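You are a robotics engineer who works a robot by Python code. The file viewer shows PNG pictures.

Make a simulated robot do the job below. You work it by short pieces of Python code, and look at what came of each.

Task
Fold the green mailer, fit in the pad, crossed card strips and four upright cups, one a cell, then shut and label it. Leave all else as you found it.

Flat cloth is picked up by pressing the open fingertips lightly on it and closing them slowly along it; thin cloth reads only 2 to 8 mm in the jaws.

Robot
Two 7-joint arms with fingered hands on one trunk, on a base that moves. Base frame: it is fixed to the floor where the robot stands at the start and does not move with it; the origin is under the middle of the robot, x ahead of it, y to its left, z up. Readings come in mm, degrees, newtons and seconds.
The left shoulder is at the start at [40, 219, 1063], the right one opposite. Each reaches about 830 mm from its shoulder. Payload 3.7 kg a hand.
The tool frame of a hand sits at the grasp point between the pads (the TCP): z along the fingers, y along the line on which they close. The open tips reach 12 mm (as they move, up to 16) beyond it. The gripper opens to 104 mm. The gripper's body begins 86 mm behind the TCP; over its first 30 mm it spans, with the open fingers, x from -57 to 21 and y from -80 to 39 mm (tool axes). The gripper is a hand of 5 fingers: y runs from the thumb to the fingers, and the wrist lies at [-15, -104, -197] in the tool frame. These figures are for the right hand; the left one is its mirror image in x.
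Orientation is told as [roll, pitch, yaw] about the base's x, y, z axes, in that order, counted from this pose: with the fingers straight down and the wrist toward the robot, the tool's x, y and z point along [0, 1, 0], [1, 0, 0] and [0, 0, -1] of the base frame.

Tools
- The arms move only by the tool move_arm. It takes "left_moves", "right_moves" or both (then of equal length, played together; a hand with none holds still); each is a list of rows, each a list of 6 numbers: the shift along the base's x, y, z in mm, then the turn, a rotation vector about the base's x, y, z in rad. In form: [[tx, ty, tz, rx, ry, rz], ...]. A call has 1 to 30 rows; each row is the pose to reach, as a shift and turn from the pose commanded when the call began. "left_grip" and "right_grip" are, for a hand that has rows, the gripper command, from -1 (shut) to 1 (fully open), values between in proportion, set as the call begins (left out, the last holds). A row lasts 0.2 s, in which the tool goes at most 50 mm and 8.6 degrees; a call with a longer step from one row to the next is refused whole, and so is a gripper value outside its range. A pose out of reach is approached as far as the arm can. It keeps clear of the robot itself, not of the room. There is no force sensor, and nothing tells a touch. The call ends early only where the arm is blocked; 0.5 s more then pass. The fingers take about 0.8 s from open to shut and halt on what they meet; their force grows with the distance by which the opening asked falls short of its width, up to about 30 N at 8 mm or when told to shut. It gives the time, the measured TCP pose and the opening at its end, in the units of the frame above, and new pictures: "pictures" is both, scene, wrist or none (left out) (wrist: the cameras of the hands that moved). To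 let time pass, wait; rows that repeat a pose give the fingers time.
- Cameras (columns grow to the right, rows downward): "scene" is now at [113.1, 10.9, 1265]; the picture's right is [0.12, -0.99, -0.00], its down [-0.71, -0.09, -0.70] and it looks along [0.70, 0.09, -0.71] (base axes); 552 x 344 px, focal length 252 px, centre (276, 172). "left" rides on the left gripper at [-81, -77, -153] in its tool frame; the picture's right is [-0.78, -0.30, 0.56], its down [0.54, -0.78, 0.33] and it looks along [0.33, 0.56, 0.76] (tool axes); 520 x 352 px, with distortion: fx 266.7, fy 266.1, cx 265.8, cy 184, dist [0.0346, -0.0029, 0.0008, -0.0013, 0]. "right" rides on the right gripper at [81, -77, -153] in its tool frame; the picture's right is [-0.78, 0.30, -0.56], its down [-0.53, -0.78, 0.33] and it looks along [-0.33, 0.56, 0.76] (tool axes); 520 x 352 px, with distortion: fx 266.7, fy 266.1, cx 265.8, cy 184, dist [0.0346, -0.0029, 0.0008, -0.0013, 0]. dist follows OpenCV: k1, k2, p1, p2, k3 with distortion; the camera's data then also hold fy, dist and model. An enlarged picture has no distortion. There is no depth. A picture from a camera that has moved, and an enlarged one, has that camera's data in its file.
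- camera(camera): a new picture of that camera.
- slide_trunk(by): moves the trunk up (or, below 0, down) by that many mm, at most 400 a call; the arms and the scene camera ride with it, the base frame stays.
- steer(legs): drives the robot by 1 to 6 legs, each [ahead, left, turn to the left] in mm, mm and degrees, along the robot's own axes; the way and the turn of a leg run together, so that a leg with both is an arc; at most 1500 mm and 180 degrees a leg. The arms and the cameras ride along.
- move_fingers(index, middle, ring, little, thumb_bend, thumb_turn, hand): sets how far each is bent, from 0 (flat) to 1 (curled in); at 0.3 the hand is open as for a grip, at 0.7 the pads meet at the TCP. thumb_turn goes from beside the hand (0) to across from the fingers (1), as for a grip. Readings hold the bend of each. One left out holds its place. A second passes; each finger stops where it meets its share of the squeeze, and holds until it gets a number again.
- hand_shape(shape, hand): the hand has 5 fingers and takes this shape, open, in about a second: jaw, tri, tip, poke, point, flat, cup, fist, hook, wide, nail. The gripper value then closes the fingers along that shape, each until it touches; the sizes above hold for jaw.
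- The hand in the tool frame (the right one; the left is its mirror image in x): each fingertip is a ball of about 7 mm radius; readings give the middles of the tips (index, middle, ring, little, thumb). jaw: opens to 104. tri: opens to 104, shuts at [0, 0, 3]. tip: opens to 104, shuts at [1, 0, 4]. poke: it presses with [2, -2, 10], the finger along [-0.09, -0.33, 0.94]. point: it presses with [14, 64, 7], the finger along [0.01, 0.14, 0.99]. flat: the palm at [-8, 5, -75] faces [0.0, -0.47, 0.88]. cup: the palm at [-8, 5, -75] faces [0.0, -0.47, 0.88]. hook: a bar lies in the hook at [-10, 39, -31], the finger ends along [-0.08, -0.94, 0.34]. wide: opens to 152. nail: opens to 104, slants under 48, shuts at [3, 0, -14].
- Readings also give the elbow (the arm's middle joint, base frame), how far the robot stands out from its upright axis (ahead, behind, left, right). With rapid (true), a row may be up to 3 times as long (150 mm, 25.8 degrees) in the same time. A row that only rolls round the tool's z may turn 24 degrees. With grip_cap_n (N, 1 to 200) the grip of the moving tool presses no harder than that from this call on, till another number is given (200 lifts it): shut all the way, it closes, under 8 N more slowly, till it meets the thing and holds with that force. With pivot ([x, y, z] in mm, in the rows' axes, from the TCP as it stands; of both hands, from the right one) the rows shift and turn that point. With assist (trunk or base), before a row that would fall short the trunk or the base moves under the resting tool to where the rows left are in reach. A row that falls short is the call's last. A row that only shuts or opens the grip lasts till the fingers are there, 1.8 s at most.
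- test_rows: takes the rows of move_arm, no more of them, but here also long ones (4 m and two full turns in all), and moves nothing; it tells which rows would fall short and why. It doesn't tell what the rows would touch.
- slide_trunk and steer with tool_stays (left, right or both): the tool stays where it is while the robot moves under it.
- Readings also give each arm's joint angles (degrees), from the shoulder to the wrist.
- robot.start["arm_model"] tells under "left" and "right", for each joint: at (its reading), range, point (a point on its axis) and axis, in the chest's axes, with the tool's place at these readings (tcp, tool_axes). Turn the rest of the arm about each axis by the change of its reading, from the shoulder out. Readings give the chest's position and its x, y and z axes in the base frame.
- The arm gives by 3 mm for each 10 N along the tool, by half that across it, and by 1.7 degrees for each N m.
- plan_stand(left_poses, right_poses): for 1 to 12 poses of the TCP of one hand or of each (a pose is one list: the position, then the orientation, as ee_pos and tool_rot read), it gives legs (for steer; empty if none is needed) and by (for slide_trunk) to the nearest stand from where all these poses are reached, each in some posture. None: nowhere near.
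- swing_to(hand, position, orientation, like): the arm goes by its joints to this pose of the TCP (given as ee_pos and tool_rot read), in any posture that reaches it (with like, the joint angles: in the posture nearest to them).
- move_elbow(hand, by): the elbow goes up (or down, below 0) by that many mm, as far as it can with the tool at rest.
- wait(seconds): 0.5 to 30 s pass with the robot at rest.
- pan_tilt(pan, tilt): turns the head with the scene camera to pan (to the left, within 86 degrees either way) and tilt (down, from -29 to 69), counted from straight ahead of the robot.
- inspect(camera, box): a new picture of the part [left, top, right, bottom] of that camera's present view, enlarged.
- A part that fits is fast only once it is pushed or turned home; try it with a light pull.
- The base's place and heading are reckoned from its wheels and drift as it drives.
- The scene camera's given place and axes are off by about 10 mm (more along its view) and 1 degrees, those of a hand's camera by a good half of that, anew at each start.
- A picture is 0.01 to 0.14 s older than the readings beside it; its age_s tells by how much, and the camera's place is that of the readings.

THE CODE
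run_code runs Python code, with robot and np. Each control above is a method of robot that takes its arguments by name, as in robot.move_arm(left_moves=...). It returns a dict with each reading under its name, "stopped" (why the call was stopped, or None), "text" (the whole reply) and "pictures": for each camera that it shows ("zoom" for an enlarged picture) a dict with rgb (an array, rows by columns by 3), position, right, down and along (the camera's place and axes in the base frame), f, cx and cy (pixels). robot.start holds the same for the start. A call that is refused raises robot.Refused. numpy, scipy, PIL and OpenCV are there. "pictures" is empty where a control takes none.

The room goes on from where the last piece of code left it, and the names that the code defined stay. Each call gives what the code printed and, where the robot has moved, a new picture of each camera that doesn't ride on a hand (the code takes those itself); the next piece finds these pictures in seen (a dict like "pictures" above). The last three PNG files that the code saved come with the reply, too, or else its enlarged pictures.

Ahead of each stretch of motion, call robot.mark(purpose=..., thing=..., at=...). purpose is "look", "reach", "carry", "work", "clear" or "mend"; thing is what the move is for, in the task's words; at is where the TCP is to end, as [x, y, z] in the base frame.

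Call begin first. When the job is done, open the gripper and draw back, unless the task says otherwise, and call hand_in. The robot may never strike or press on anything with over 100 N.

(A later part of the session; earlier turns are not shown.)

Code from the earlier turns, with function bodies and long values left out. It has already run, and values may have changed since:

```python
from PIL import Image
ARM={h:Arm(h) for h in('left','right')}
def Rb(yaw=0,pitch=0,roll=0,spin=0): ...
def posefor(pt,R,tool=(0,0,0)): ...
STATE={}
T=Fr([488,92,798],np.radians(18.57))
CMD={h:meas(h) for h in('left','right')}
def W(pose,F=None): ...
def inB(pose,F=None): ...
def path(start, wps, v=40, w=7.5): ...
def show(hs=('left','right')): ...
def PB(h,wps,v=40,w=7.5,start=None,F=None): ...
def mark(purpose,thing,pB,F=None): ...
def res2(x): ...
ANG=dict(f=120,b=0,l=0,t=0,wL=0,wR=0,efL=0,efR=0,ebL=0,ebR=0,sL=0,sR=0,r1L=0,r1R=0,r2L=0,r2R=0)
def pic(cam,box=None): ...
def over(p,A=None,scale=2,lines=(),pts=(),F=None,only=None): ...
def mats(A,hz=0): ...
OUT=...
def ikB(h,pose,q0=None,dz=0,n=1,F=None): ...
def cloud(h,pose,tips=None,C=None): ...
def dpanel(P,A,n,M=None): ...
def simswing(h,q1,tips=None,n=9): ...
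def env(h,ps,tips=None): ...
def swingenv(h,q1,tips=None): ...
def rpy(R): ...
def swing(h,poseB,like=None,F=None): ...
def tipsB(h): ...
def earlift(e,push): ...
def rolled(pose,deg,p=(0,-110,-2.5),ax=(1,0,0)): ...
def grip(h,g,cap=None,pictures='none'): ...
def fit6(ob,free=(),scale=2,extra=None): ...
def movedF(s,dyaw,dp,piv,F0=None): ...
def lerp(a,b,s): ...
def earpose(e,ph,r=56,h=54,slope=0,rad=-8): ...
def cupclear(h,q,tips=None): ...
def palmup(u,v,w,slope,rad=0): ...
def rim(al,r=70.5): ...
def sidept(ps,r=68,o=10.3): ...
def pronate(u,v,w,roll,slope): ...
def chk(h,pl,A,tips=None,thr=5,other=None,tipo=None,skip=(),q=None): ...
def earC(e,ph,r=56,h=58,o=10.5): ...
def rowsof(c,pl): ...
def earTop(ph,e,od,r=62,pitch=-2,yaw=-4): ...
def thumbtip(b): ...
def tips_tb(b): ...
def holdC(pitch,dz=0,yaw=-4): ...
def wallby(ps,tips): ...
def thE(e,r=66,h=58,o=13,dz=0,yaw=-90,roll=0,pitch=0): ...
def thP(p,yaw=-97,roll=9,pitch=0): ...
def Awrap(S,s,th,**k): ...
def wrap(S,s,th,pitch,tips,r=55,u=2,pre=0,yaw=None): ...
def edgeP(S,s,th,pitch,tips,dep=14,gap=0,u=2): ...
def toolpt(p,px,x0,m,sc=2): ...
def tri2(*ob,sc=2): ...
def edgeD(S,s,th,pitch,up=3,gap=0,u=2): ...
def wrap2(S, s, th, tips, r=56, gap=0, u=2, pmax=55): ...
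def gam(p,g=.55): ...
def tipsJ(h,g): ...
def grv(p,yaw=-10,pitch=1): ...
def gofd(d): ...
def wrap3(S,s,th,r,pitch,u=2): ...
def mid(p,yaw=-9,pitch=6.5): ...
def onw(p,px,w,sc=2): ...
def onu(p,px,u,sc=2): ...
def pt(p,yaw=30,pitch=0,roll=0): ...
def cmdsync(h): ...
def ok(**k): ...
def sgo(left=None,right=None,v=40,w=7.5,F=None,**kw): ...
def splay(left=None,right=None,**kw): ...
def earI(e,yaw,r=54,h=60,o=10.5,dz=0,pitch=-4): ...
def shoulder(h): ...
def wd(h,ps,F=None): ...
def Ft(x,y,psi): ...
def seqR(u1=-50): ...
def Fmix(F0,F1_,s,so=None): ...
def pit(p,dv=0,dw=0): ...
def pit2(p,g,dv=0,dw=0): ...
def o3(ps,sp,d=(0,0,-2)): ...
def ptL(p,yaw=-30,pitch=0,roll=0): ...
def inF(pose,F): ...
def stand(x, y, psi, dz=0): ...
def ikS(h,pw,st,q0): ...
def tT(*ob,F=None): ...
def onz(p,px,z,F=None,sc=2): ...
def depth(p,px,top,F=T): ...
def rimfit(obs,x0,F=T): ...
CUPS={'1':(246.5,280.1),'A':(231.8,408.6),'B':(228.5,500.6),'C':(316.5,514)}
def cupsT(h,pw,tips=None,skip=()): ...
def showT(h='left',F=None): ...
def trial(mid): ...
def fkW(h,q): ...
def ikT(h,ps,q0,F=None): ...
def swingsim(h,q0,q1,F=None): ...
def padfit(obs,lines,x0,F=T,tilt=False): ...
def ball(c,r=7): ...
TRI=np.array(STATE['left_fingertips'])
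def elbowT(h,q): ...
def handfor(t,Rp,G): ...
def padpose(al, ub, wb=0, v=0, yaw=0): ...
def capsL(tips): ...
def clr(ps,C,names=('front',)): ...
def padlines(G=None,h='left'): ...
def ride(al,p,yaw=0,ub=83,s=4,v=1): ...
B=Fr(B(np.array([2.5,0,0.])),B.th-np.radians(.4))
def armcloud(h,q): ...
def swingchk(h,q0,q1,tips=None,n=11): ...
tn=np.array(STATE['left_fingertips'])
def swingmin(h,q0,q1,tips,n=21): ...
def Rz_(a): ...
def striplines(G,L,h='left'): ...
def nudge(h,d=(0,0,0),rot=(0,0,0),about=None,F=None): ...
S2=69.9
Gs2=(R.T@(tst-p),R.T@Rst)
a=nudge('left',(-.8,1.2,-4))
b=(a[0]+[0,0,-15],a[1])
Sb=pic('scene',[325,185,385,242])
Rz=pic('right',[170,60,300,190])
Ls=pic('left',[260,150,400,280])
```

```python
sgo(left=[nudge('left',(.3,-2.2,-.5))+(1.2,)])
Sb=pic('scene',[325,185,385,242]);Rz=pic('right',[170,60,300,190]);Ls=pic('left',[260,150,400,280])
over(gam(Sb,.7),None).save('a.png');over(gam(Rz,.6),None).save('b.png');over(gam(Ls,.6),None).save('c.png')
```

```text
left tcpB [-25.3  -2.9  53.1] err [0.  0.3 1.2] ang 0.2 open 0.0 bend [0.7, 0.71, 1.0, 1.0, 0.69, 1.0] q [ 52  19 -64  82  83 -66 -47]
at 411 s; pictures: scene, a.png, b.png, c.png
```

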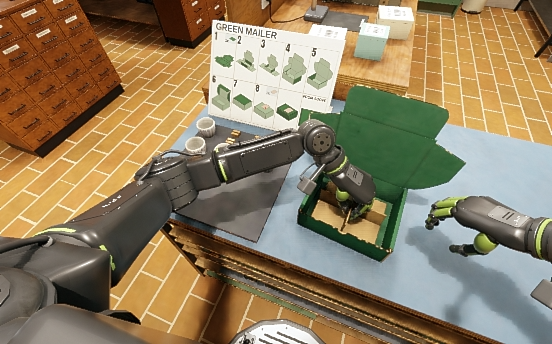

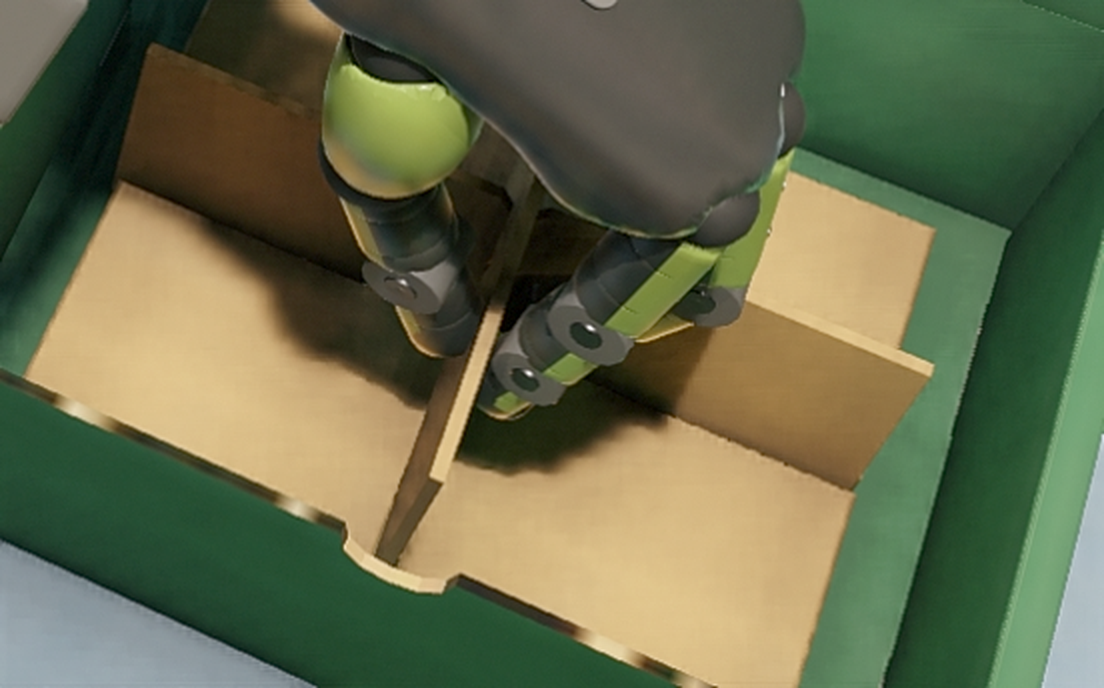

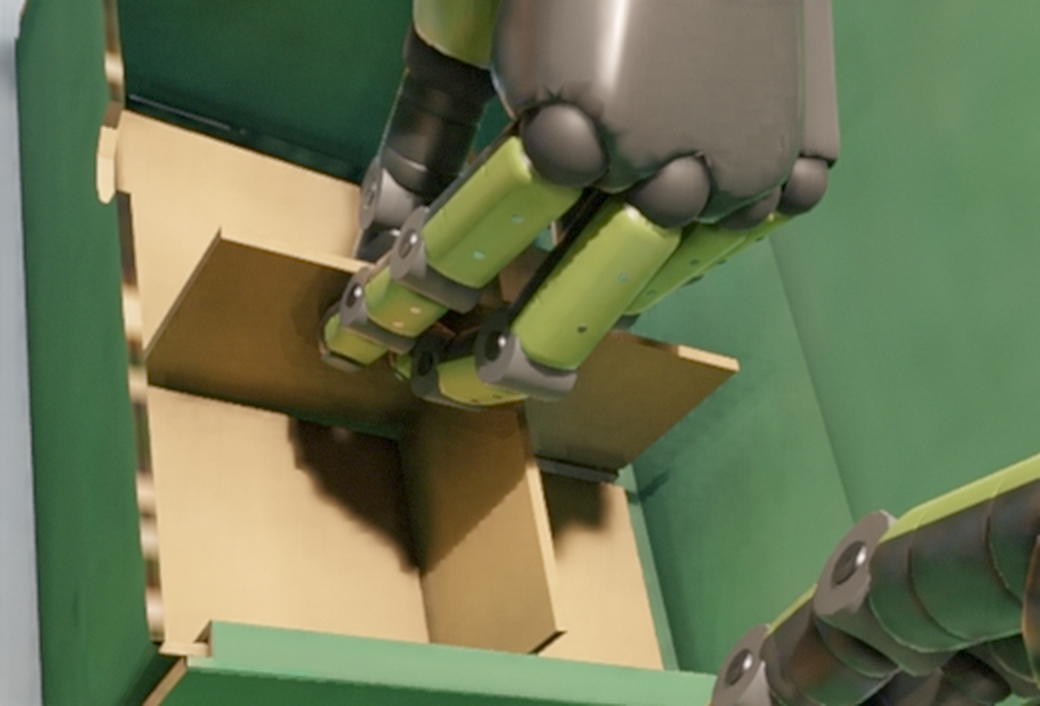

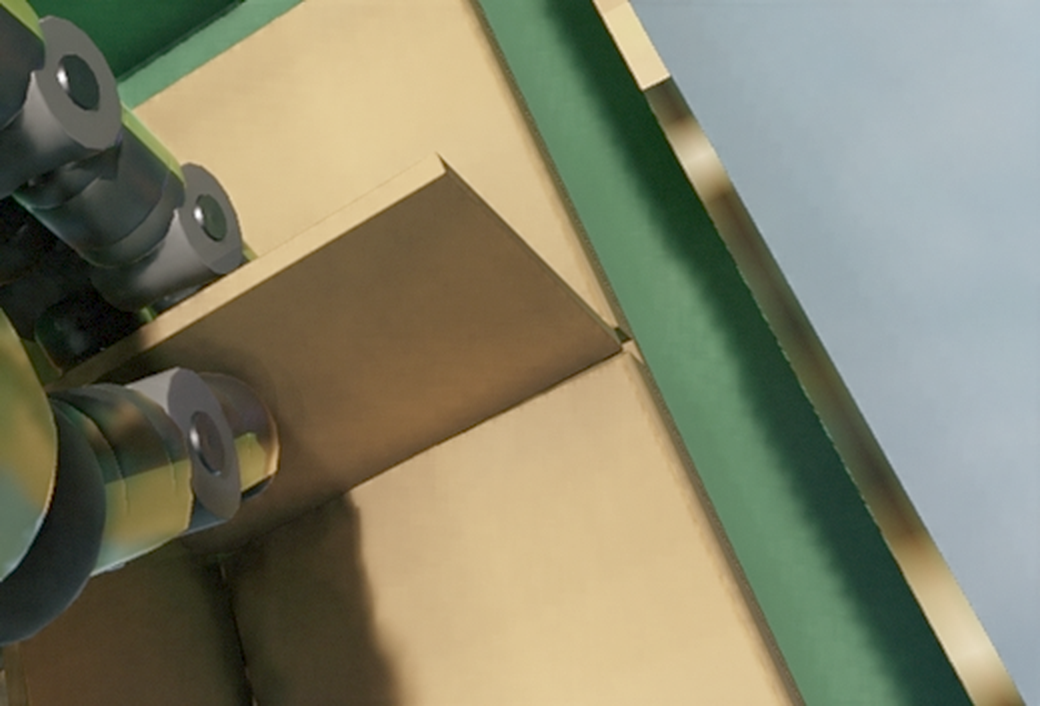

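```python
import inspect as _i
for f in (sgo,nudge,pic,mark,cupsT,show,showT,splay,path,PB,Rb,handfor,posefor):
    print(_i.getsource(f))
show('left'); show('right')
a=pic('scene',[325,185,385,242]); b=pic('right',[170,60,300,190]); c=pic('left',[260,150,400,280])
```

```text
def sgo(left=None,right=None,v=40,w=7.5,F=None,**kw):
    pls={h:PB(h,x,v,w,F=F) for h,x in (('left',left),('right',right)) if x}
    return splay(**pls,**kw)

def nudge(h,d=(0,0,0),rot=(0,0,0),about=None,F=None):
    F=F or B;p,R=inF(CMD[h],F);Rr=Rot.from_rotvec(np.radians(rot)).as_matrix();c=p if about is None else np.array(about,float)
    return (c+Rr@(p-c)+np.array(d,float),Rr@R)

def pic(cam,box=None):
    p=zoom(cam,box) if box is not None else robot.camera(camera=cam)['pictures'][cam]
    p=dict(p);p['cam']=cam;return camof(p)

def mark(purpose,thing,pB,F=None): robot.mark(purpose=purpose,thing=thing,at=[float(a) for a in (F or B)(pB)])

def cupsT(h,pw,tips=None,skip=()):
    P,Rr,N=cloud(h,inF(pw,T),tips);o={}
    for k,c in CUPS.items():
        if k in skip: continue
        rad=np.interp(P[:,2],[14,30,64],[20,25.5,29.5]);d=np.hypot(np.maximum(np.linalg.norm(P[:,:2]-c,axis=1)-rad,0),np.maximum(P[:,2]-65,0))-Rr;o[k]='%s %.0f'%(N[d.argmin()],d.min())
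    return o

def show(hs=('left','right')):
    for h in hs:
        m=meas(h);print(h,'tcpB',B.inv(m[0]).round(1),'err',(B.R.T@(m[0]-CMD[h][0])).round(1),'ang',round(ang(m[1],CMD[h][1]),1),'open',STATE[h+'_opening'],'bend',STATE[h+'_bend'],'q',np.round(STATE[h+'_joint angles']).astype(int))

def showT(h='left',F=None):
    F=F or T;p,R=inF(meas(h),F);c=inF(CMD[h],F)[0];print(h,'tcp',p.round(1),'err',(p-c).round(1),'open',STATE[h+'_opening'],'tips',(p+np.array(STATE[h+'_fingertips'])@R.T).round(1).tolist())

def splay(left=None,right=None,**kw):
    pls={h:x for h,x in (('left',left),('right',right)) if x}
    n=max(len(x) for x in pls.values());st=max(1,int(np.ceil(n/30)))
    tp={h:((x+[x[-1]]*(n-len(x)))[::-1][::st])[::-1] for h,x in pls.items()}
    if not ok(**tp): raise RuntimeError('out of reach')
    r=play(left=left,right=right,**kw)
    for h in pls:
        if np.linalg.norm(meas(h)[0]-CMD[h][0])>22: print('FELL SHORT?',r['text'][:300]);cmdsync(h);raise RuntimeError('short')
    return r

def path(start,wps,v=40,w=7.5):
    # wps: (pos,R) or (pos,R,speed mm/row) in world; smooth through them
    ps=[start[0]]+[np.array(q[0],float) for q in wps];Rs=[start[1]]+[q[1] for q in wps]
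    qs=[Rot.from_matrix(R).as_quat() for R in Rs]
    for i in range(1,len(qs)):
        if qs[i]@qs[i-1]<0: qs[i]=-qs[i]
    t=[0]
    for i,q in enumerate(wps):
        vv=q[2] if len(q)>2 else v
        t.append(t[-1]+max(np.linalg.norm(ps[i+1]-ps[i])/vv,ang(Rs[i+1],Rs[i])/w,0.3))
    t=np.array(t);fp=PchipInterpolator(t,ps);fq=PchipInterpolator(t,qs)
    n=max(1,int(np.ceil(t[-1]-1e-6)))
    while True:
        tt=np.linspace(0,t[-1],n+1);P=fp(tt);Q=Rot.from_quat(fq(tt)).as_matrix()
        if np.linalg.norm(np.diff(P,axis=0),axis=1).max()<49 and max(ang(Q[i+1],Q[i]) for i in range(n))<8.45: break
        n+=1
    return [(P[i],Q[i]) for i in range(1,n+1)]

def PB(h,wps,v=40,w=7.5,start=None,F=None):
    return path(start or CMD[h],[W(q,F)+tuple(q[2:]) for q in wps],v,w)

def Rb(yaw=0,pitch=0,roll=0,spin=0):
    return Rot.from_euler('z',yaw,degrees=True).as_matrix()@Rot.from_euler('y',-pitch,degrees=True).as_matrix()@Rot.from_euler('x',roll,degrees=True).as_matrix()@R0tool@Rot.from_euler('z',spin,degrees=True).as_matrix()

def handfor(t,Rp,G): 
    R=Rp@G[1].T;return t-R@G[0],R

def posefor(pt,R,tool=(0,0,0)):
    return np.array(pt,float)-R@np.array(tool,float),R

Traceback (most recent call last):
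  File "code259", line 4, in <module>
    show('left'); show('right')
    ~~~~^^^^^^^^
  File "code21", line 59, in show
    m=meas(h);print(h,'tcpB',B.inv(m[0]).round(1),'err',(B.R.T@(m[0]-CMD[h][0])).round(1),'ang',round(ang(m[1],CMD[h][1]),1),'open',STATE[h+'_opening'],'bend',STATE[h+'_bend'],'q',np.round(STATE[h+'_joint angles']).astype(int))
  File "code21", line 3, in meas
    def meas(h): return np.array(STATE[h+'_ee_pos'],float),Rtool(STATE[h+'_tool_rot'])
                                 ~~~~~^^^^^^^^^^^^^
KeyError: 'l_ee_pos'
at 411 s; pictures: none, as the robot has not moved
```

```python
show()
a=pic('scene',[325,185,385,242]); b=pic('right',[170,60,300,190]); c=pic('left',[260,150,400,280])
```

```text
left tcpB [-25.3  -2.9  53.1] err [0.  0.3 1.2] ang 0.2 open 0.0 bend [0.7, 0.71, 1.0, 1.0, 0.69, 1.0] q [ 52  19 -64  82  83 -66 -47]
right tcpB [ -45.2 -176.2  135.9] err [ 1.  -0.8  0.1] ang 0.1 open 39.1 bend [0.55, 0.55, 0.55, 0.55, 0.54, 1.0] q [ 79  76 -97 124  79 -32  -2]
at 411 s; pictures: 953_zoom.png, 954_zoom.png, 955_zoom.png
```

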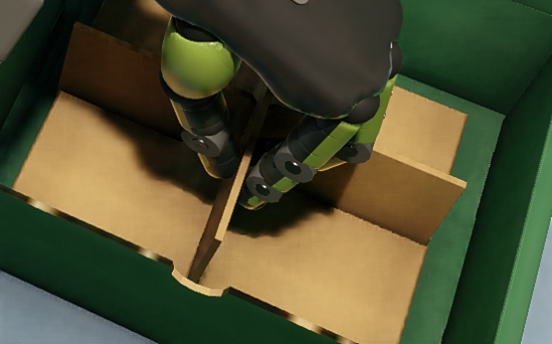

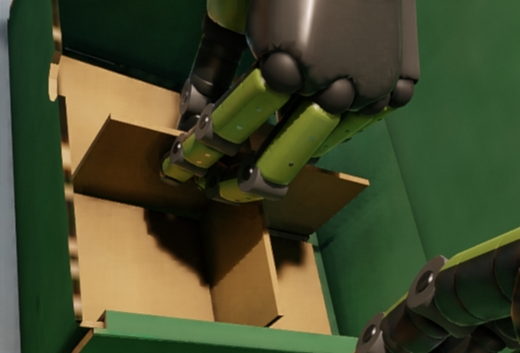

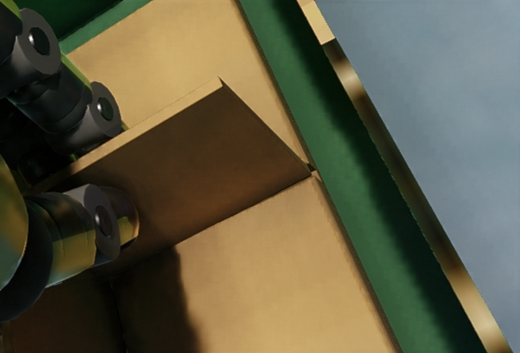

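```python
mark('work','short card strip: press home into the groove',(-25.3,-2.9,44.5))
r=sgo(left=[nudge('left',(0,0,-8.0))+(2,)])
show(['left'])
a=pic('scene',[325,185,385,242]); b=pic('right',[170,60,300,190]); c=pic('left',[260,150,400,280])
```

```text
left tcpB [-25.4  -4.9  44.1] err [-0.  -1.6  0.2] ang 0.3 open 0.0 bend [0.7, 0.71, 1.0, 1.0, 0.69, 1.0] q [ 52  18 -64  81  83 -65 -48]
left tcpB [-25.4  -4.9  44.1] err [-0.  -1.6  0.2] ang 0.3 open 0.0 bend [0.7, 0.71, 1.0, 1.0, 0.69, 1.0] q [ 52  18 -64  81  83 -65 -48]
at 413 s; pictures: scene, 958_zoom.png, 959_zoom.png, 960_zoom.png
```

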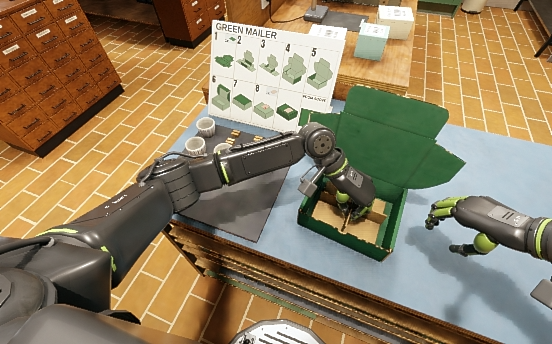

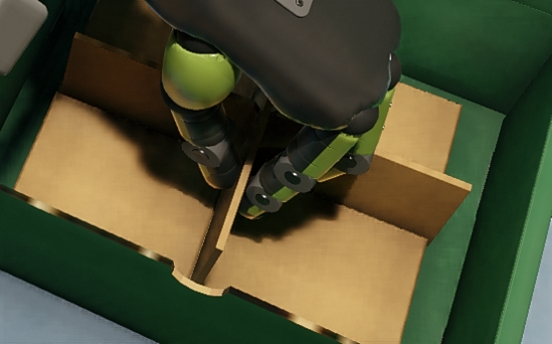

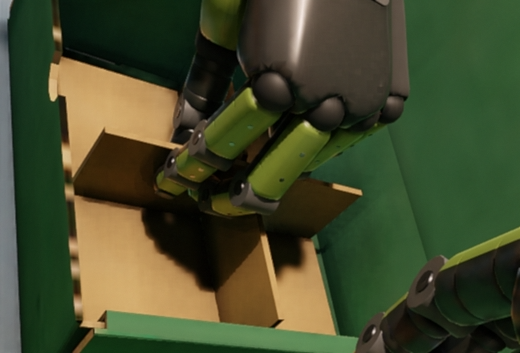

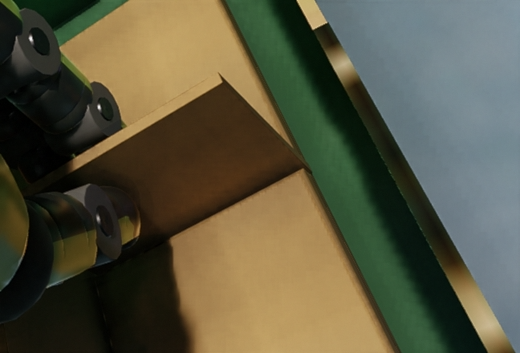

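```python
print(tT((a,(222,250)),(b,(104,128)),F=B)); print(tT((c,(221,75)),(b,(104,128)),F=B))
for px in [(361,193),(104,128),(262,232),(283,318)]:
    print(px,[np.round(onz(b,px,z,B),1) for z in (54,56,58)])
print('long R top',tT((a,(472,187)),(b,(283,318)),F=B))
b2=pic('right',[230,110,280,160]); a2=pic('scene',[335,190,380,240])
```

```text
(array([-61.7,  47.5,  52.2]), [24.9, 24.9])
(array([-80.2,   0.5,  84.9]), [17.7, 17.7])
(361, 193) [array([-28.8,  31.3,  54. ]), array([-30.,  29.,  56.]), array([-31.3,  26.8,  58. ])]
(104, 128) [array([-87.7,  26.7,  54. ]), array([-88.5,  24.5,  56. ]), array([-89.2,  22.3,  58. ])]
(262, 232) [array([-55.2,  10.2,  54. ]), array([-56.2,   8.1,  56. ]), array([-57.2,   6.1,  58. ])]
(283, 318) [array([-52.9, -12.6,  54. ]), array([-53.9, -14.4,  56. ]), array([-55. , -16.3,  58. ])]
long R top (array([-22.2,   9. ,  47.8]), [24.8, 24.8])
at 413 s; pictures: 962_zoom.png, 963_zoom.png
```

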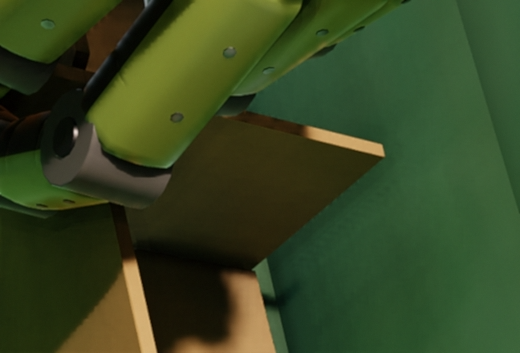

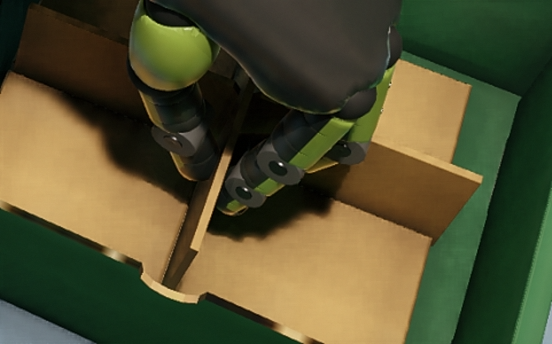

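```python
def t1(*ob,F=None): return tT(*[(p,(px[0]*2,px[1]*2)) for p,px in ob],F=F or B)
def o1(p,px,z,F=None): return onz(p,px,z,F or B,sc=1).round(1)
print(t1((a,(222,250)),(b,(104,128)))); print(t1((c,(221,75)),(b,(104,128))))
for px in [(361,193),(104,128),(262,232),(283,318)]:
    print(px,[o1(b,px,z) for z in (54,56,58)])
print('long R top',t1((a,(472,187)),(b,(283,318))))
print('far bottom',o1(b2,(253,270),7.7),'far top',o1(b2,(384,157),56),o1(b2,(384,144),56))
```

```text
(array([-69.2,  -4.1,  57.6]), [0.4, 0.4])
(array([-70.5,  -4.2,  57.3]), [0.9, 0.9])
(361, 193) [array([73.4,  1.7, 54. ]), array([71.3, -0.3, 56. ]), array([69.1, -2.2, 58. ])]
(104, 128) [array([-68.1,  -0.9,  54. ]), array([-69. ,  -2.8,  56. ]), array([-69.9,  -4.7,  58. ])]
(262, 232) [array([  2.4, -38.2,  54. ]), array([  0.9, -39.8,  56. ]), array([ -0.7, -41.4,  58. ])]
(283, 318) [array([  4.3, -82.6,  54. ]), array([  2.7, -83.8,  56. ]), array([  1.2, -85. ,  58. ])]
long R top (array([  3.3, -83.4,  55.3]), [0.0, 0.0])
far bottom [71.8  0.9  7.7] far top [71.3 -1.8 56. ] [72.4  1.8 56. ]
at 413 s; pictures: none, as the robot has not moved
```

```python
mark('work','short card strip: press the last bit home',(-25.3,-2.4,42))
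r=sgo(left=[nudge('left',(0,0.8,-2.2))+(2,)])
show(['left'])
a=pic('scene',[335,190,380,240]); b=pic('right',[170,60,300,190]); c=pic('left',[260,150,400,280])
```

```text
left tcpB [-25.3  -2.8  43.9] err [ 0.  -0.4  2.2] ang 0.3 open 0.0 bend [0.7, 0.71, 1.0, 1.0, 0.69, 1.0] q [ 52  18 -64  81  83 -65 -48]
left tcpB [-25.3  -2.8  43.9] err [ 0.  -0.4  2.2] ang 0.3 open 0.0 bend [0.7, 0.71, 1.0, 1.0, 0.69, 1.0] q [ 52  18 -64  81  83 -65 -48]
at 413 s; pictures: scene, 966_zoom.png, 967_zoom.png, 968_zoom.png
```

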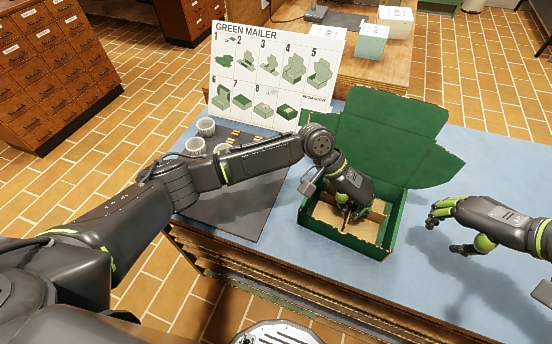

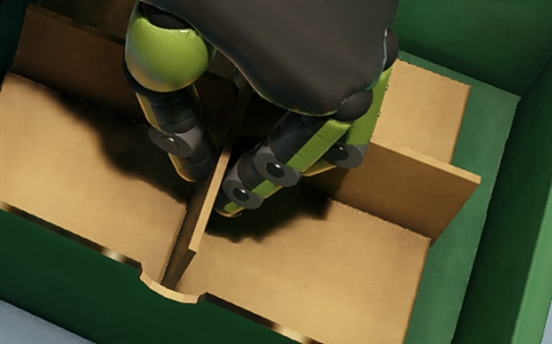

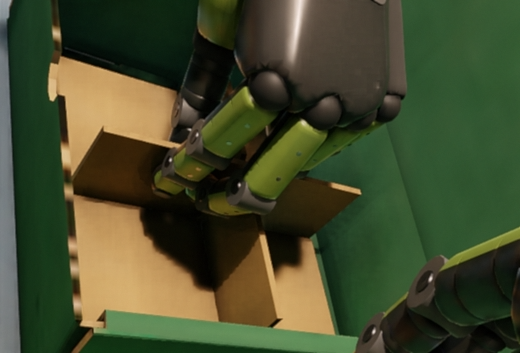

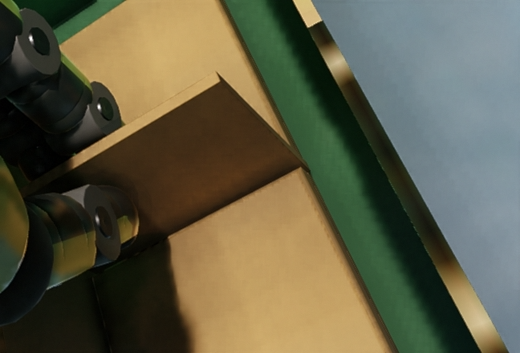

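```python
def triT(g):
    s=(1-g)/1.45;t=TRI+(tn-TRI)*s;t=t.copy();t[[0,1,4],2]+=3.5*4*s*(1-s) if s<1 else 0
    return t
def boxd(P,lo,hi):
    return np.linalg.norm(np.maximum(np.maximum(lo-P,P-hi),0),axis=1)
def cellclear(h,ps,tips,M=None,det=False):
    P,Rr,N=cloud(h,ps,tips);M=M or mats(ANG);o={}
    for n in OUT:
        if n in('bottom','base'): continue
        d,_=dpanel(P,ANG,n,M);d=d-Rr;o[n]=(d.min(),N[d.argmin()])
    for n,lo,hi in(('long',[-0.8,-82,0],[2.8,84,56]),('short',[-70,-2.5,0],[71,1.5,56])):
        d=boxd(P,np.array(lo),np.array(hi))-Rr;o[n]=(d.min(),N[d.argmin()])
    if det: return {k:(round(v[0],1),str(v[1])) for k,v in o.items() if v[0]<12}
    return min(v[0] for v in o.values())
print(list(OUT))
M_=mats(ANG);tg=triT(.27);print(tg.round(1))
import time;t0=time.time()
def placepose(c,yaw,pitch,roll,gz=46.5): return posefor([c[0],c[1],gz],Rb(yaw,pitch,roll),[0,0.5,6])
res={}
for name,su,sv in(('NL',-1,1),('NR',-1,-1),('FL',1,1),('FR',1,-1)):
    out=[]
    for yaw in range(-150,61,15):
        best=None
        for roll in(-20,-10,0,10,20):
            for cu in(38,42,46):
                for cv in(44,49,54):
                    ps=placepose((su*cu+.7,sv*cv),yaw,0,roll)
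                    d=cellclear('left',ps,tg,M_)
                    if best is None or d>best[0]+.2: best=(round(d,1),yaw,roll,cu,cv)
        out.append(best)
    res[name]=out;print(name,[o for o in out if o[0]>-3],round(time.time()-t0))
```

```text
['base', 'front', 'back', 'lid', 'tuck', 'wingL', 'efL', 'ebL', 'sideL', 'rollL', 'inL', 'wingR', 'efR', 'ebR', 'sideR', 'rollR', 'inR']
[[ -8.6  39.6   6.8]
 [  8.4  40.6   7.8]
 [ 25.   -6.6 -52.7]
 [ 36.4  -8.  -58. ]
 [ -0.6 -40.7   5. ]]
NL [(np.float64(-2.8), -150, 20, 42, 44), (np.float64(2.1), -135, 10, 42, 49), (np.float64(-2.5), -120, 0, 38, 49), (np.float64(0.4), -60, 10, 38, 49), (np.float64(1.6), -45, 0, 46, 49), (np.float64(-2.2), 30, 10, 46, 44), (np.float64(3.1), 45, 0, 46, 44), (np.float64(0.4), 60, 10, 42, 49)] 6
NR [(np.float64(-2.8), -150, 20, 42, 44), (np.float64(4.0), -135, 10, 42, 49), (np.float64(-0.6), -120, 10, 38, 49), (np.float64(-2.7), -75, 10, 38, 49), (np.float64(1.4), -60, 0, 42, 49), (np.float64(1.6), -45, 0, 46, 44), (np.float64(-2.2), 30, 10, 46, 44), (np.float64(3.1), 45, 0, 46, 49), (np.float64(-2.3), 60, -10, 38, 49)] 11
FL [(np.float64(-1.5), -60, 20, 38, 49), (np.float64(-2.2), -45, 20, 42, 49), (np.float64(-0.1), 45, -10, 42, 44), (np.float64(-2.5), 60, -10, 38, 44)] 15
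FR [(np.float64(-1.8), -60, 20, 38, 44), (np.float64(-2.2), -45, 20, 42, 44), (np.float64(0.7), 45, -10, 42, 49), (np.float64(-2.3), 60, -10, 38, 49)] 19
at 413 s; pictures: none, as the robot has not moved
```

```python
from scipy.optimize import minimize
tg=triT(.2);print(tg.round(1))
for name,su,sv in(('NL',-1,1),('NR',-1,-1),('FL',1,1),('FR',1,-1)):
    for y0 in(-135,-50,45):
        def f(x):
            pen=max(0,abs(x[2])-46)+max(0,abs(x[3])-56)+max(0,abs(x[1])-22)+max(0,34-x[2])+max(0,34-x[3])
            return -cellclear('left',placepose((su*x[2]+.7,sv*x[3]),x[0],0,x[1],49),tg,M_)+pen
        s=minimize(f,[y0,8 if y0<0 else -5,42,48],method='Nelder-Mead',options=dict(initial_simplex=np.array([y0,8 if y0<0 else -5,42,48])+np.vstack([np.zeros(4),np.diag([8,8,3,3])]),maxfev=250,xatol=.3,fatol=.05))
        x=s.x;print(name,x.round(1),round(-s.fun,1),cellclear('left',placepose((su*x[2]+.7,sv*x[3]),x[0],0,x[1],49),tg,M_,True))
z=pic('scene',[175,108,255,168])
```

```text
[[ -8.6  37.7   6.8]
 [  8.4  38.8   7.8]
 [ 24.9  -6.6 -53. ]
 [ 36.4  -8.  -58.2]
 [ -0.5 -38.9   5. ]]
NL [-136.1    7.1   43.3   47.5] 5.6 {'front': (np.float64(5.7), 'f0'), 'lid': (np.float64(8.3), 'wrist'), 'tuck': (np.float64(10.7), 'wrist'), 'wingL': (np.float64(5.7), 'wrist'), 'efL': (np.float64(11.4), 'th'), 'rollL': (np.float64(8.9), 'th'), 'inL': (np.float64(5.7), 'th'), 'long': (np.float64(5.8), 't4'), 'short': (np.float64(5.6), 't1')}
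NL [-49.8   3.7  46.   49.1] 5.5 {'front': (np.float64(5.5), 'th'), 'efL': (np.float64(11.2), 'th'), 'rollL': (np.float64(9.9), 'th'), 'inL': (np.float64(5.5), 'th'), 'long': (np.float64(5.5), 't1'), 'short': (np.float64(5.5), 't0')}
NL [48.2  0.9 46.  46.1] 5.5 {'front': (np.float64(7.9), 'th'), 'efL': (np.float64(11.9), 'f1'), 'rollL': (np.float64(7.9), 'f1'), 'inL': (np.float64(5.6), 'f1'), 'long': (np.float64(5.5), 't0'), 'short': (np.float64(5.5), 't4')}
NR [-133.2    9.7   42.3   49.1] 6.4 {'front': (np.float64(6.4), 'f0'), 'lid': (np.float64(9.9), 'wrist'), 'tuck': (np.float64(9.3), 'wrist'), 'rollR': (np.float64(8.9), 'f1'), 'inR': (np.float64(6.4), 'f1'), 'long': (np.float64(6.5), 't4'), 'short': (np.float64(6.5), 'th')}
NR [-50.9   2.9  46.   47. ] 5.9 {'front': (np.float64(6.3), 'th'), 'efR': (np.float64(11.8), 'f0'), 'rollR': (np.float64(8.0), 'f0'), 'inR': (np.float64(5.9), 'f0'), 'long': (np.float64(5.9), 't1'), 'short': (np.float64(5.9), 't4')}
NR [45.9 -3.8 46.  49.9] 4.9 {'front': (np.float64(5.4), 'th'), 'efR': (np.float64(10.7), 'th'), 'rollR': (np.float64(9.0), 'th'), 'inR': (np.float64(5.0), 'th'), 'long': (np.float64(4.9), 't0'), 'short': (np.float64(5.0), 't1')}
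FL [-119.4   21.9   38.5   45. ] -1.6 {'lid': (np.float64(10.1), 'wrist'), 'wingL': (np.float64(-1.3), 'wrist'), 'ebL': (np.float64(4.1), 'th'), 'sideL': (np.float64(6.9), 'th'), 'rollL': (np.float64(1.5), 'th'), 'inL': (np.float64(-1.6), 'th'), 'long': (np.float64(-1.4), 'f0'), 'short': (np.float64(-1.5), 't1')}
FL [-58.9  16.7  37.   50.1] 2.3 {'lid': (np.float64(2.5), 'f3'), 'ebL': (np.float64(9.5), 'th'), 'sideL': (np.float64(10.8), 'th'), 'rollL': (np.float64(7.8), 'th'), 'inL': (np.float64(2.3), 'th'), 'long': (np.float64(2.4), 't4'), 'short': (np.float64(2.3), 'f0')}
FL [52.3 -1.7 39.4 45.8] 3.3 {'back': (np.float64(5.0), 'f0'), 'lid': (np.float64(3.4), 'f0'), 'ebL': (np.float64(10.0), 'f1'), 'rollL': (np.float64(5.7), 'f1'), 'inL': (np.float64(3.5), 'f1'), 'long': (np.float64(4.9), 't4'), 'short': (np.float64(3.3), 't4')}
FR [-131.5   -7.8   45.2   49.7] -14.0 {'back': (np.float64(-3.6), 'th'), 'lid': (np.float64(-14.0), 'palm'), 'tuck': (np.float64(6.4), 'cam'), 'wingR': (np.float64(-12.1), 'palm'), 'ebR': (np.float64(5.9), 'f1'), 'sideR': (np.float64(5.4), 'f2'), 'rollR': (np.float64(-0.7), 'f2'), 'inR': (np.float64(-1.3), 'f1'), 'long': (np.float64(4.6), 't0'), 'short': (np.float64(8.9), 't4')}
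FR [-47.5  21.9  42.1  44.1] 0.5 {'back': (np.float64(2.2), 't1'), 'lid': (np.float64(0.5), 'f3'), 'wingR': (np.float64(11.7), 'f1'), 'ebR': (np.float64(8.5), 'f0'), 'sideR': (np.float64(8.6), 'f0'), 'rollR': (np.float64(2.2), 'f0'), 'inR': (np.float64(0.5), 'f0'), 'long': (np.float64(0.5), 't4'), 'short': (np.float64(5.6), 't4')}
FR [ 48.9 -10.8  41.6  51.2] 3.8 {'back': (np.float64(3.8), 't0'), 'lid': (np.float64(4.5), 'f0'), 'ebR': (np.float64(10.8), 'th'), 'rollR': (np.float64(8.3), 'th'), 'inR': (np.float64(3.8), 'th'), 'long': (np.float64(3.8), 't4'), 'short': (np.float64(3.8), 'f1')}
at 413 s; pictures: 970_zoom.png
```

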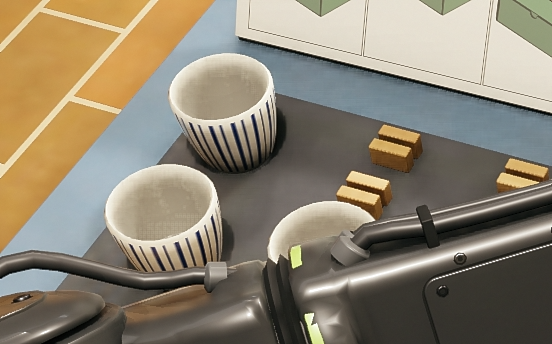

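```python
q0=np.array(STATE['left_joint angles']);print(ARM['left'].rng.round())
for name,su,sv in(('NL',-1,1),('NR',-1,-1),('FL',1,1),('FR',1,-1)):
    q=q0
    for y in(-80,-50,-20,10,30,50):
        q,e=ikB('left',placepose((su*42,sv*48),y,0,0,49),q)
        if y in(-50,30,50): print(name,y,q.round(),round(e,1))
for name,su,sv in(('FL',1,1),('FR',1,-1)):
    for p_ in(0,5,10,15):
        def f(x):
            pen=max(0,abs(x[2])-46)+max(0,abs(x[3])-56)+max(0,abs(x[1])-25)+max(0,34-x[2])+max(0,34-x[3])
            return -cellclear('left',placepose((su*x[2]+.7,sv*x[3]),x[0],p_,x[1],49-p_*.55),tg,M_)+pen
        s=minimize(f,[-50,8,42,48],method='Nelder-Mead',options=dict(initial_simplex=np.array([-50,12,42,48])+np.vstack([np.zeros(4),np.diag([8,8,3,3])]),maxfev=250,xatol=.3,fatol=.05))
        x=s.x;print(name,p_,x.round(1),round(-s.fun,1),{k:(float(v[0]),v[1]) for k,v in cellclear('left',placepose((su*x[2]+.7,sv*x[3]),x[0],p_,x[1],49-p_*.55),tg,M_,True).items() if v[0]<7})
```

```text
[[ -66.  170.]
 [ -23.  147.]
 [-147.  147.]
 [   2.  144.]
 [-164.  164.]
 [-115.  115.]
 [-172.  172.]]
NL -50 [ 46.  30. -64. 105.  51. -62.   6.] 0.0
NL 30 [  35.    8.  -60.  105.   -3. -109.   77.] 0.2
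NL 50 [  22.  -10.  -43.   97.  -32. -113.   71.] 0.0
NR -50 [ 48.  16. -69.  99.  42. -66.  15.] 0.0
NR 30 [  37.   -7.  -65.   91.   -7. -110.   81.] 0.2
NR 50 [  26.  -21.  -50.   81.  -32. -113.   82.] 1.4
FL -50 [ 54.  22. -65.  84.  60. -58.  -6.] 0.0
FL 30 [ 46.   5. -61.  86.   5. -98.  77.] 0.0
FL 50 [  46.   -3.  -58.   76.   -0. -108.   91.] 0.0
FR -50 [ 56.   9. -69.  78.  52. -58.   3.] 0.0
FR 30 [ 49. -10. -65.  71.   3. -98.  82.] 0.0
FR 50 [  50.  -19.  -61.   58.   -2. -105.   96.] 0.0
FL 0 [-56.1  23.4  41.9  52. ] 3.1 {'back': (6.1, 't1'), 'lid': (3.2, 'f3'), 'inL': (3.1, 'th'), 'long': (3.2, 'th'), 'short': (3.1, 'f0')}
FL 5 [-60.2  19.6  43.3  49.2] 1.8 {'back': (6.8, 't1'), 'lid': (1.9, 'f3'), 'inL': (1.8, 'th'), 'long': (1.8, 'th'), 'short': (1.9, 'f0')}
FL 10 [-60.4  19.2  45.9  47.9] 1.7 {'back': (4.6, 't1'), 'lid': (1.8, 'f3'), 'inL': (1.8, 'th'), 'long': (1.7, 'th'), 'short': (1.9, 't0')}
FL 15 [-62.   17.1  46.   46.5] 1.3 {'back': (5.6, 't1'), 'lid': (2.4, 'f3'), 'rollL': (6.9, 'th'), 'inL': (1.3, 'th'), 'long': (1.3, 'th'), 'short': (1.3, 't0')}
FR 0 [-49.2  24.5  43.   41. ] 1.8 {'back': (2.0, 't1'), 'lid': (1.9, 'f3'), 'rollR': (3.9, 'f0'), 'inR': (1.8, 'f0'), 'long': (1.8, 't4'), 'short': (1.8, 't4')}
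FR 5 [-59.3  16.3  41.4  48.5] 0.5 {'lid': (0.6, 'f3'), 'rollR': (2.0, 'f0'), 'inR': (0.5, 'f0'), 'long': (0.6, 'th'), 'short': (0.5, 'th')}
FR 10 [-58.1  18.3  46.   50.3] 0.6 {'back': (3.3, 't1'), 'lid': (0.8, 'f3'), 'rollR': (2.4, 'f0'), 'inR': (0.8, 'f0'), 'long': (0.8, 'th'), 'short': (0.6, 'th')}
FR 15 [-60.8  14.4  45.1  53.4] 0.8 {'back': (5.8, 't1'), 'lid': (0.8, 'f3'), 'ebR': (6.5, 'f0'), 'rollR': (4.2, 'f0'), 'inR': (0.8, 'f0'), 'long': (0.8, 'th'), 'short': (0.8, 'th')}
at 413 s; pictures: none, as the robot has not moved
```

```python
def pickpose(c,yaw,roll,gz=55.5,pitch=0): return posefor([c[0],c[1],gz],Rb(yaw,pitch,roll),[0,0.5,6])
c1=np.array(CUPS['1'],float);hov=pickpose(c1,-35,3,105)
p,R=inB(CMD['left'])
up=(p+[0,0,62],R)
pl=PB('left',[(p+[0,0,3],R,3),(p+[0,0,25],R,20),up+(30,)])
pl2=path(pl[-1],[W((p+[-5,40,90],Rb(-72,4,2)),B),W((np.array([195,190,140.]),Rb(-55,3,3)),T),W(hov,T)+(30,)],42,7.5)
q=chk('left',pl,ANG,tn,5);q=chk('left',pl2,ANG,triT(.65),10,q=q);print(wd('left',hov,T),cupsT('left',pl2[-1],triT(.65)),cupsT('left',W(pickpose(c1,-35,3),T),triT(.65)))
print(ikT('left',pickpose(c1,-35,3),q))
```

```text
left 4 end q [ 56.  20. -62.  86.  84. -69. -42.]
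9 [ 32. 261. 107.] 0 []  21
left 10 end q [ 50.  48. -53.  97.  60. -61.   3.]
436 {'1': 't1 37', 'A': 't4 78', 'B': 't4 162', 'C': 'f3 201'} {'1': 'f0 10', 'A': 'th 67', 'B': 'th 155', 'C': 't3 181'}
(array([ 45.74,  46.66, -54.61,  92.88,  57.38, -54.49,   1.77]), np.float64(0.02781067802694056))
at 413 s; pictures: none, as the robot has not moved
```

```python
mark('clear','short card strip: let go and lift out',up[0])
splay(left=[W((p+[0,0,2],R),B)],lg=-.45)
show(['left'])
splay(left=pl[1:])
mark('reach','first cup',hov[0],T)
splay(left=path(CMD['left'],[W((p+[-5,40,90],Rb(-72,4,2)),B),W((np.array([195,190,140.]),Rb(-55,3,3)),T),W(hov,T)+(30,)],42,7.5),lg=.65)
showT()
a=pic('scene',[325,185,405,250]); c=pic('left'); b=pic('right',[170,60,300,190])
```

```text
left tcpB [-26.4  -3.1  43.3] err [-1.  -0.6 -0.4] ang 0.3 open 2.9 bend [0.66, 0.69, 1.0, 1.0, 0.66, 1.0] q [ 52  19 -64  82  82 -65 -48]
left tcpB [-26.4  -3.1  43.3] err [-1.  -0.6 -0.4] ang 0.3 open 2.9 bend [0.66, 0.69, 1.0, 1.0, 0.66, 1.0] q [ 52  19 -64  82  82 -65 -48]
left tcpB [-26.4  -3.3 105. ] err [-1.  -0.8  1.3] ang 0.2 open 29.9 bend [0.6, 0.6, 0.95, 0.96, 0.59, 1.0] q [ 56  20 -62  87  84 -70 -41]
left tcpB [ 32.6 260.8 107. ] err [0.3 0.2 0.4] ang 0.2 open 85.0 bend [0.37, 0.37, 0.95, 0.96, 0.37, 0.98] q [ 50  48 -52  97  60 -61   4]
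left tcp [246.3 280.3 111.4] err [0.4 0.1 0.4] open 85.0 tips [[283.1, 245.8, 107.2], [292.9, 259.3, 108.9], [253.8, 302.8, 168.4], [258.5, 312.0, 174.8], [204.7, 308.5, 108.1]]
at 417 s; pictures: scene, 977_zoom.png, 979_zoom.png
```

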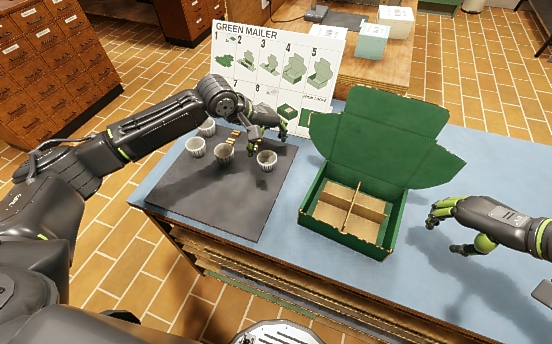

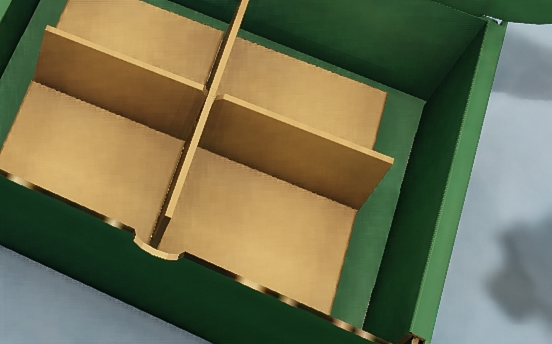

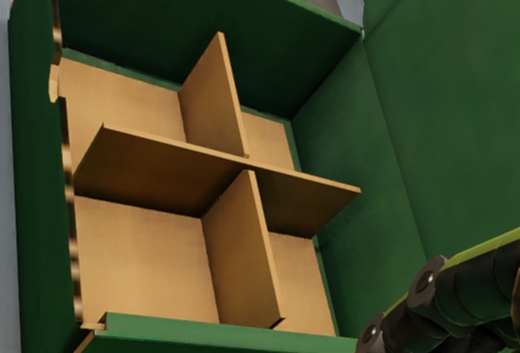

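```python
b=pic('right',[215,105,245,135]); a=pic('scene',[330,175,385,235]); c=pic('left')
Image.fromarray(c['rgb']).resize((1040,704),Image.BICUBIC).save('c.png')
Image.fromarray(b['rgb']).save('b.png');Image.fromarray(a['rgb']).resize((1104,688),Image.BICUBIC).save('a.png')
```

```text
at 417 s; pictures: c.png, b.png, a.png
```

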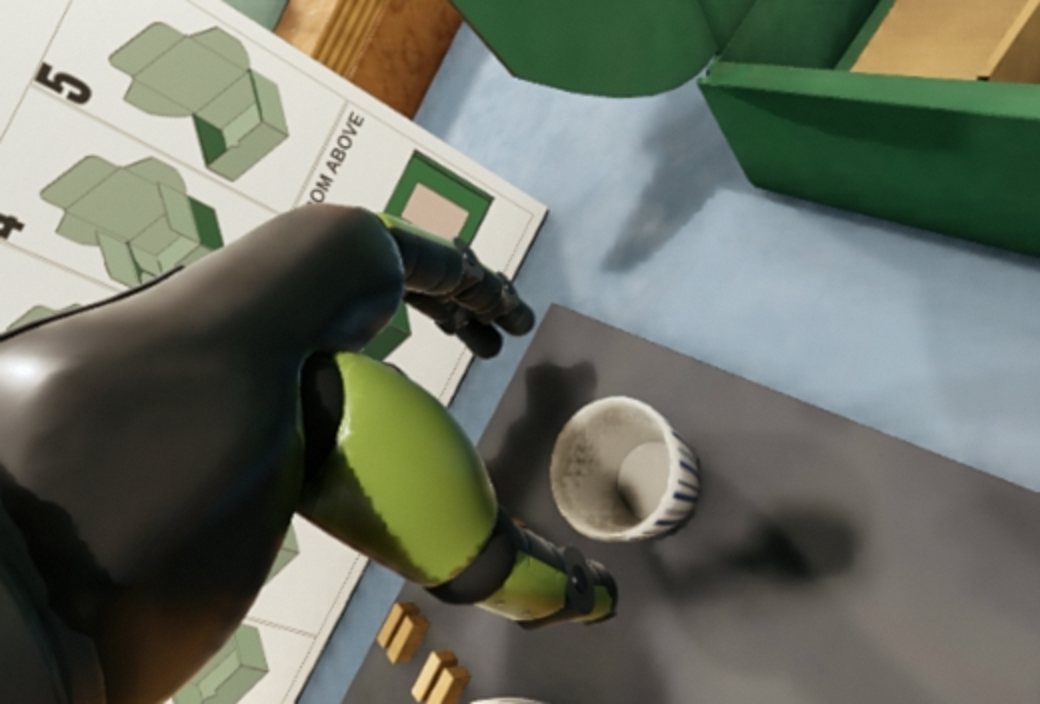

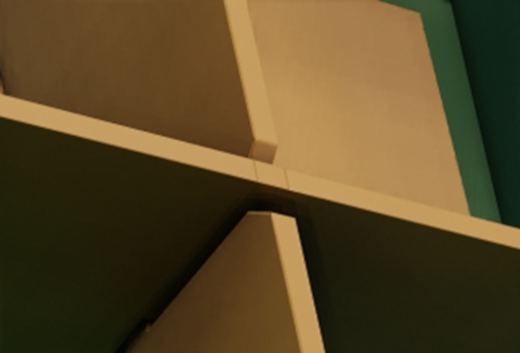

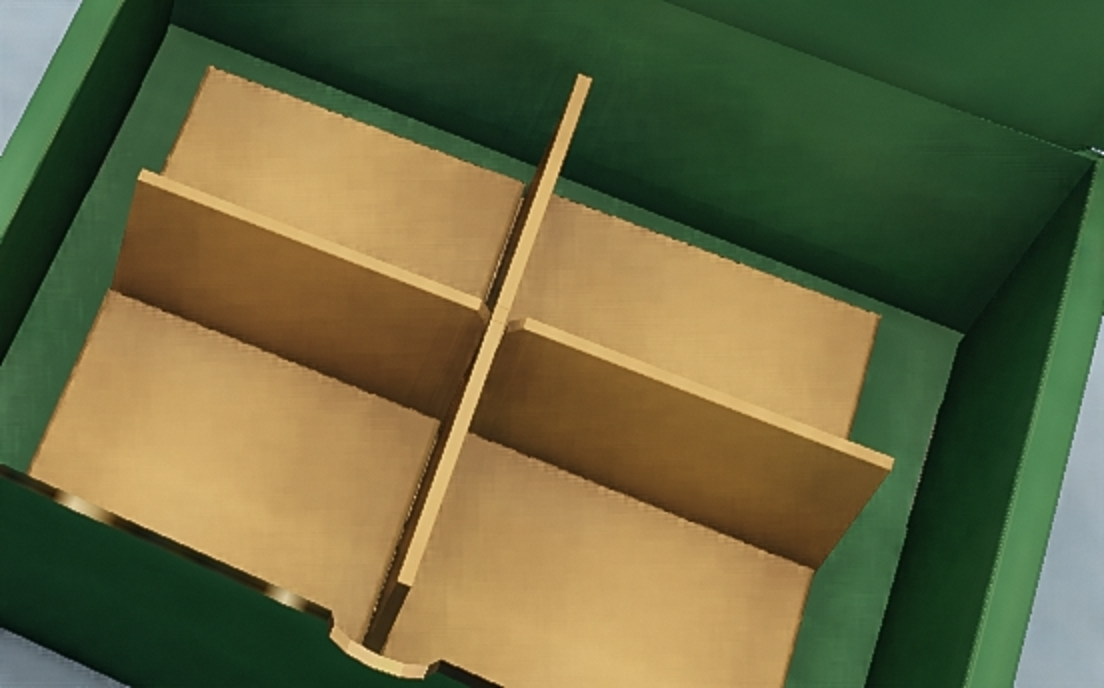

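```python
cz=pic('left',[265,185,365,285]);sz=pic('scene',[245,140,290,180])
Image.fromarray(cz['rgb']).resize((1040,704),Image.BICUBIC).save('c.png');Image.fromarray(sz['rgb']).resize((1104,688),Image.BICUBIC).save('b.png')
for n,px in(('longL',(140,175)),('longR',(893,464)),('shortN',(405,584)),('shortF',(585,76)),('cross',(497,320))): print(n,onz(a,px,56,B).round(1))
for n,px in(('padFL',(210,67)),('padFR',(880,316))): print(n,onz(a,px,7.7,B).round(1))
for n,px in(('floorFL',(172,24)),('floorFR',(962,335))): print(n,onz(a,px,1.5,B).round(1))
```

```text
longL [-0.2 83.4 56. ]
longR [  3.7 -81.7  56. ]
shortN [-68.4  -0.2  56. ]
shortF [71.3  2.7 56. ]
cross [-0.2  1.5 56. ]
padFL [70.5 85.3  7.7]
padFR [ 74.1 -79.4   7.7]
floorFL [83.4 99.3  1.5]
floorFR [ 82.3 -98.7   1.5]
at 417 s; pictures: c.png, b.png
```

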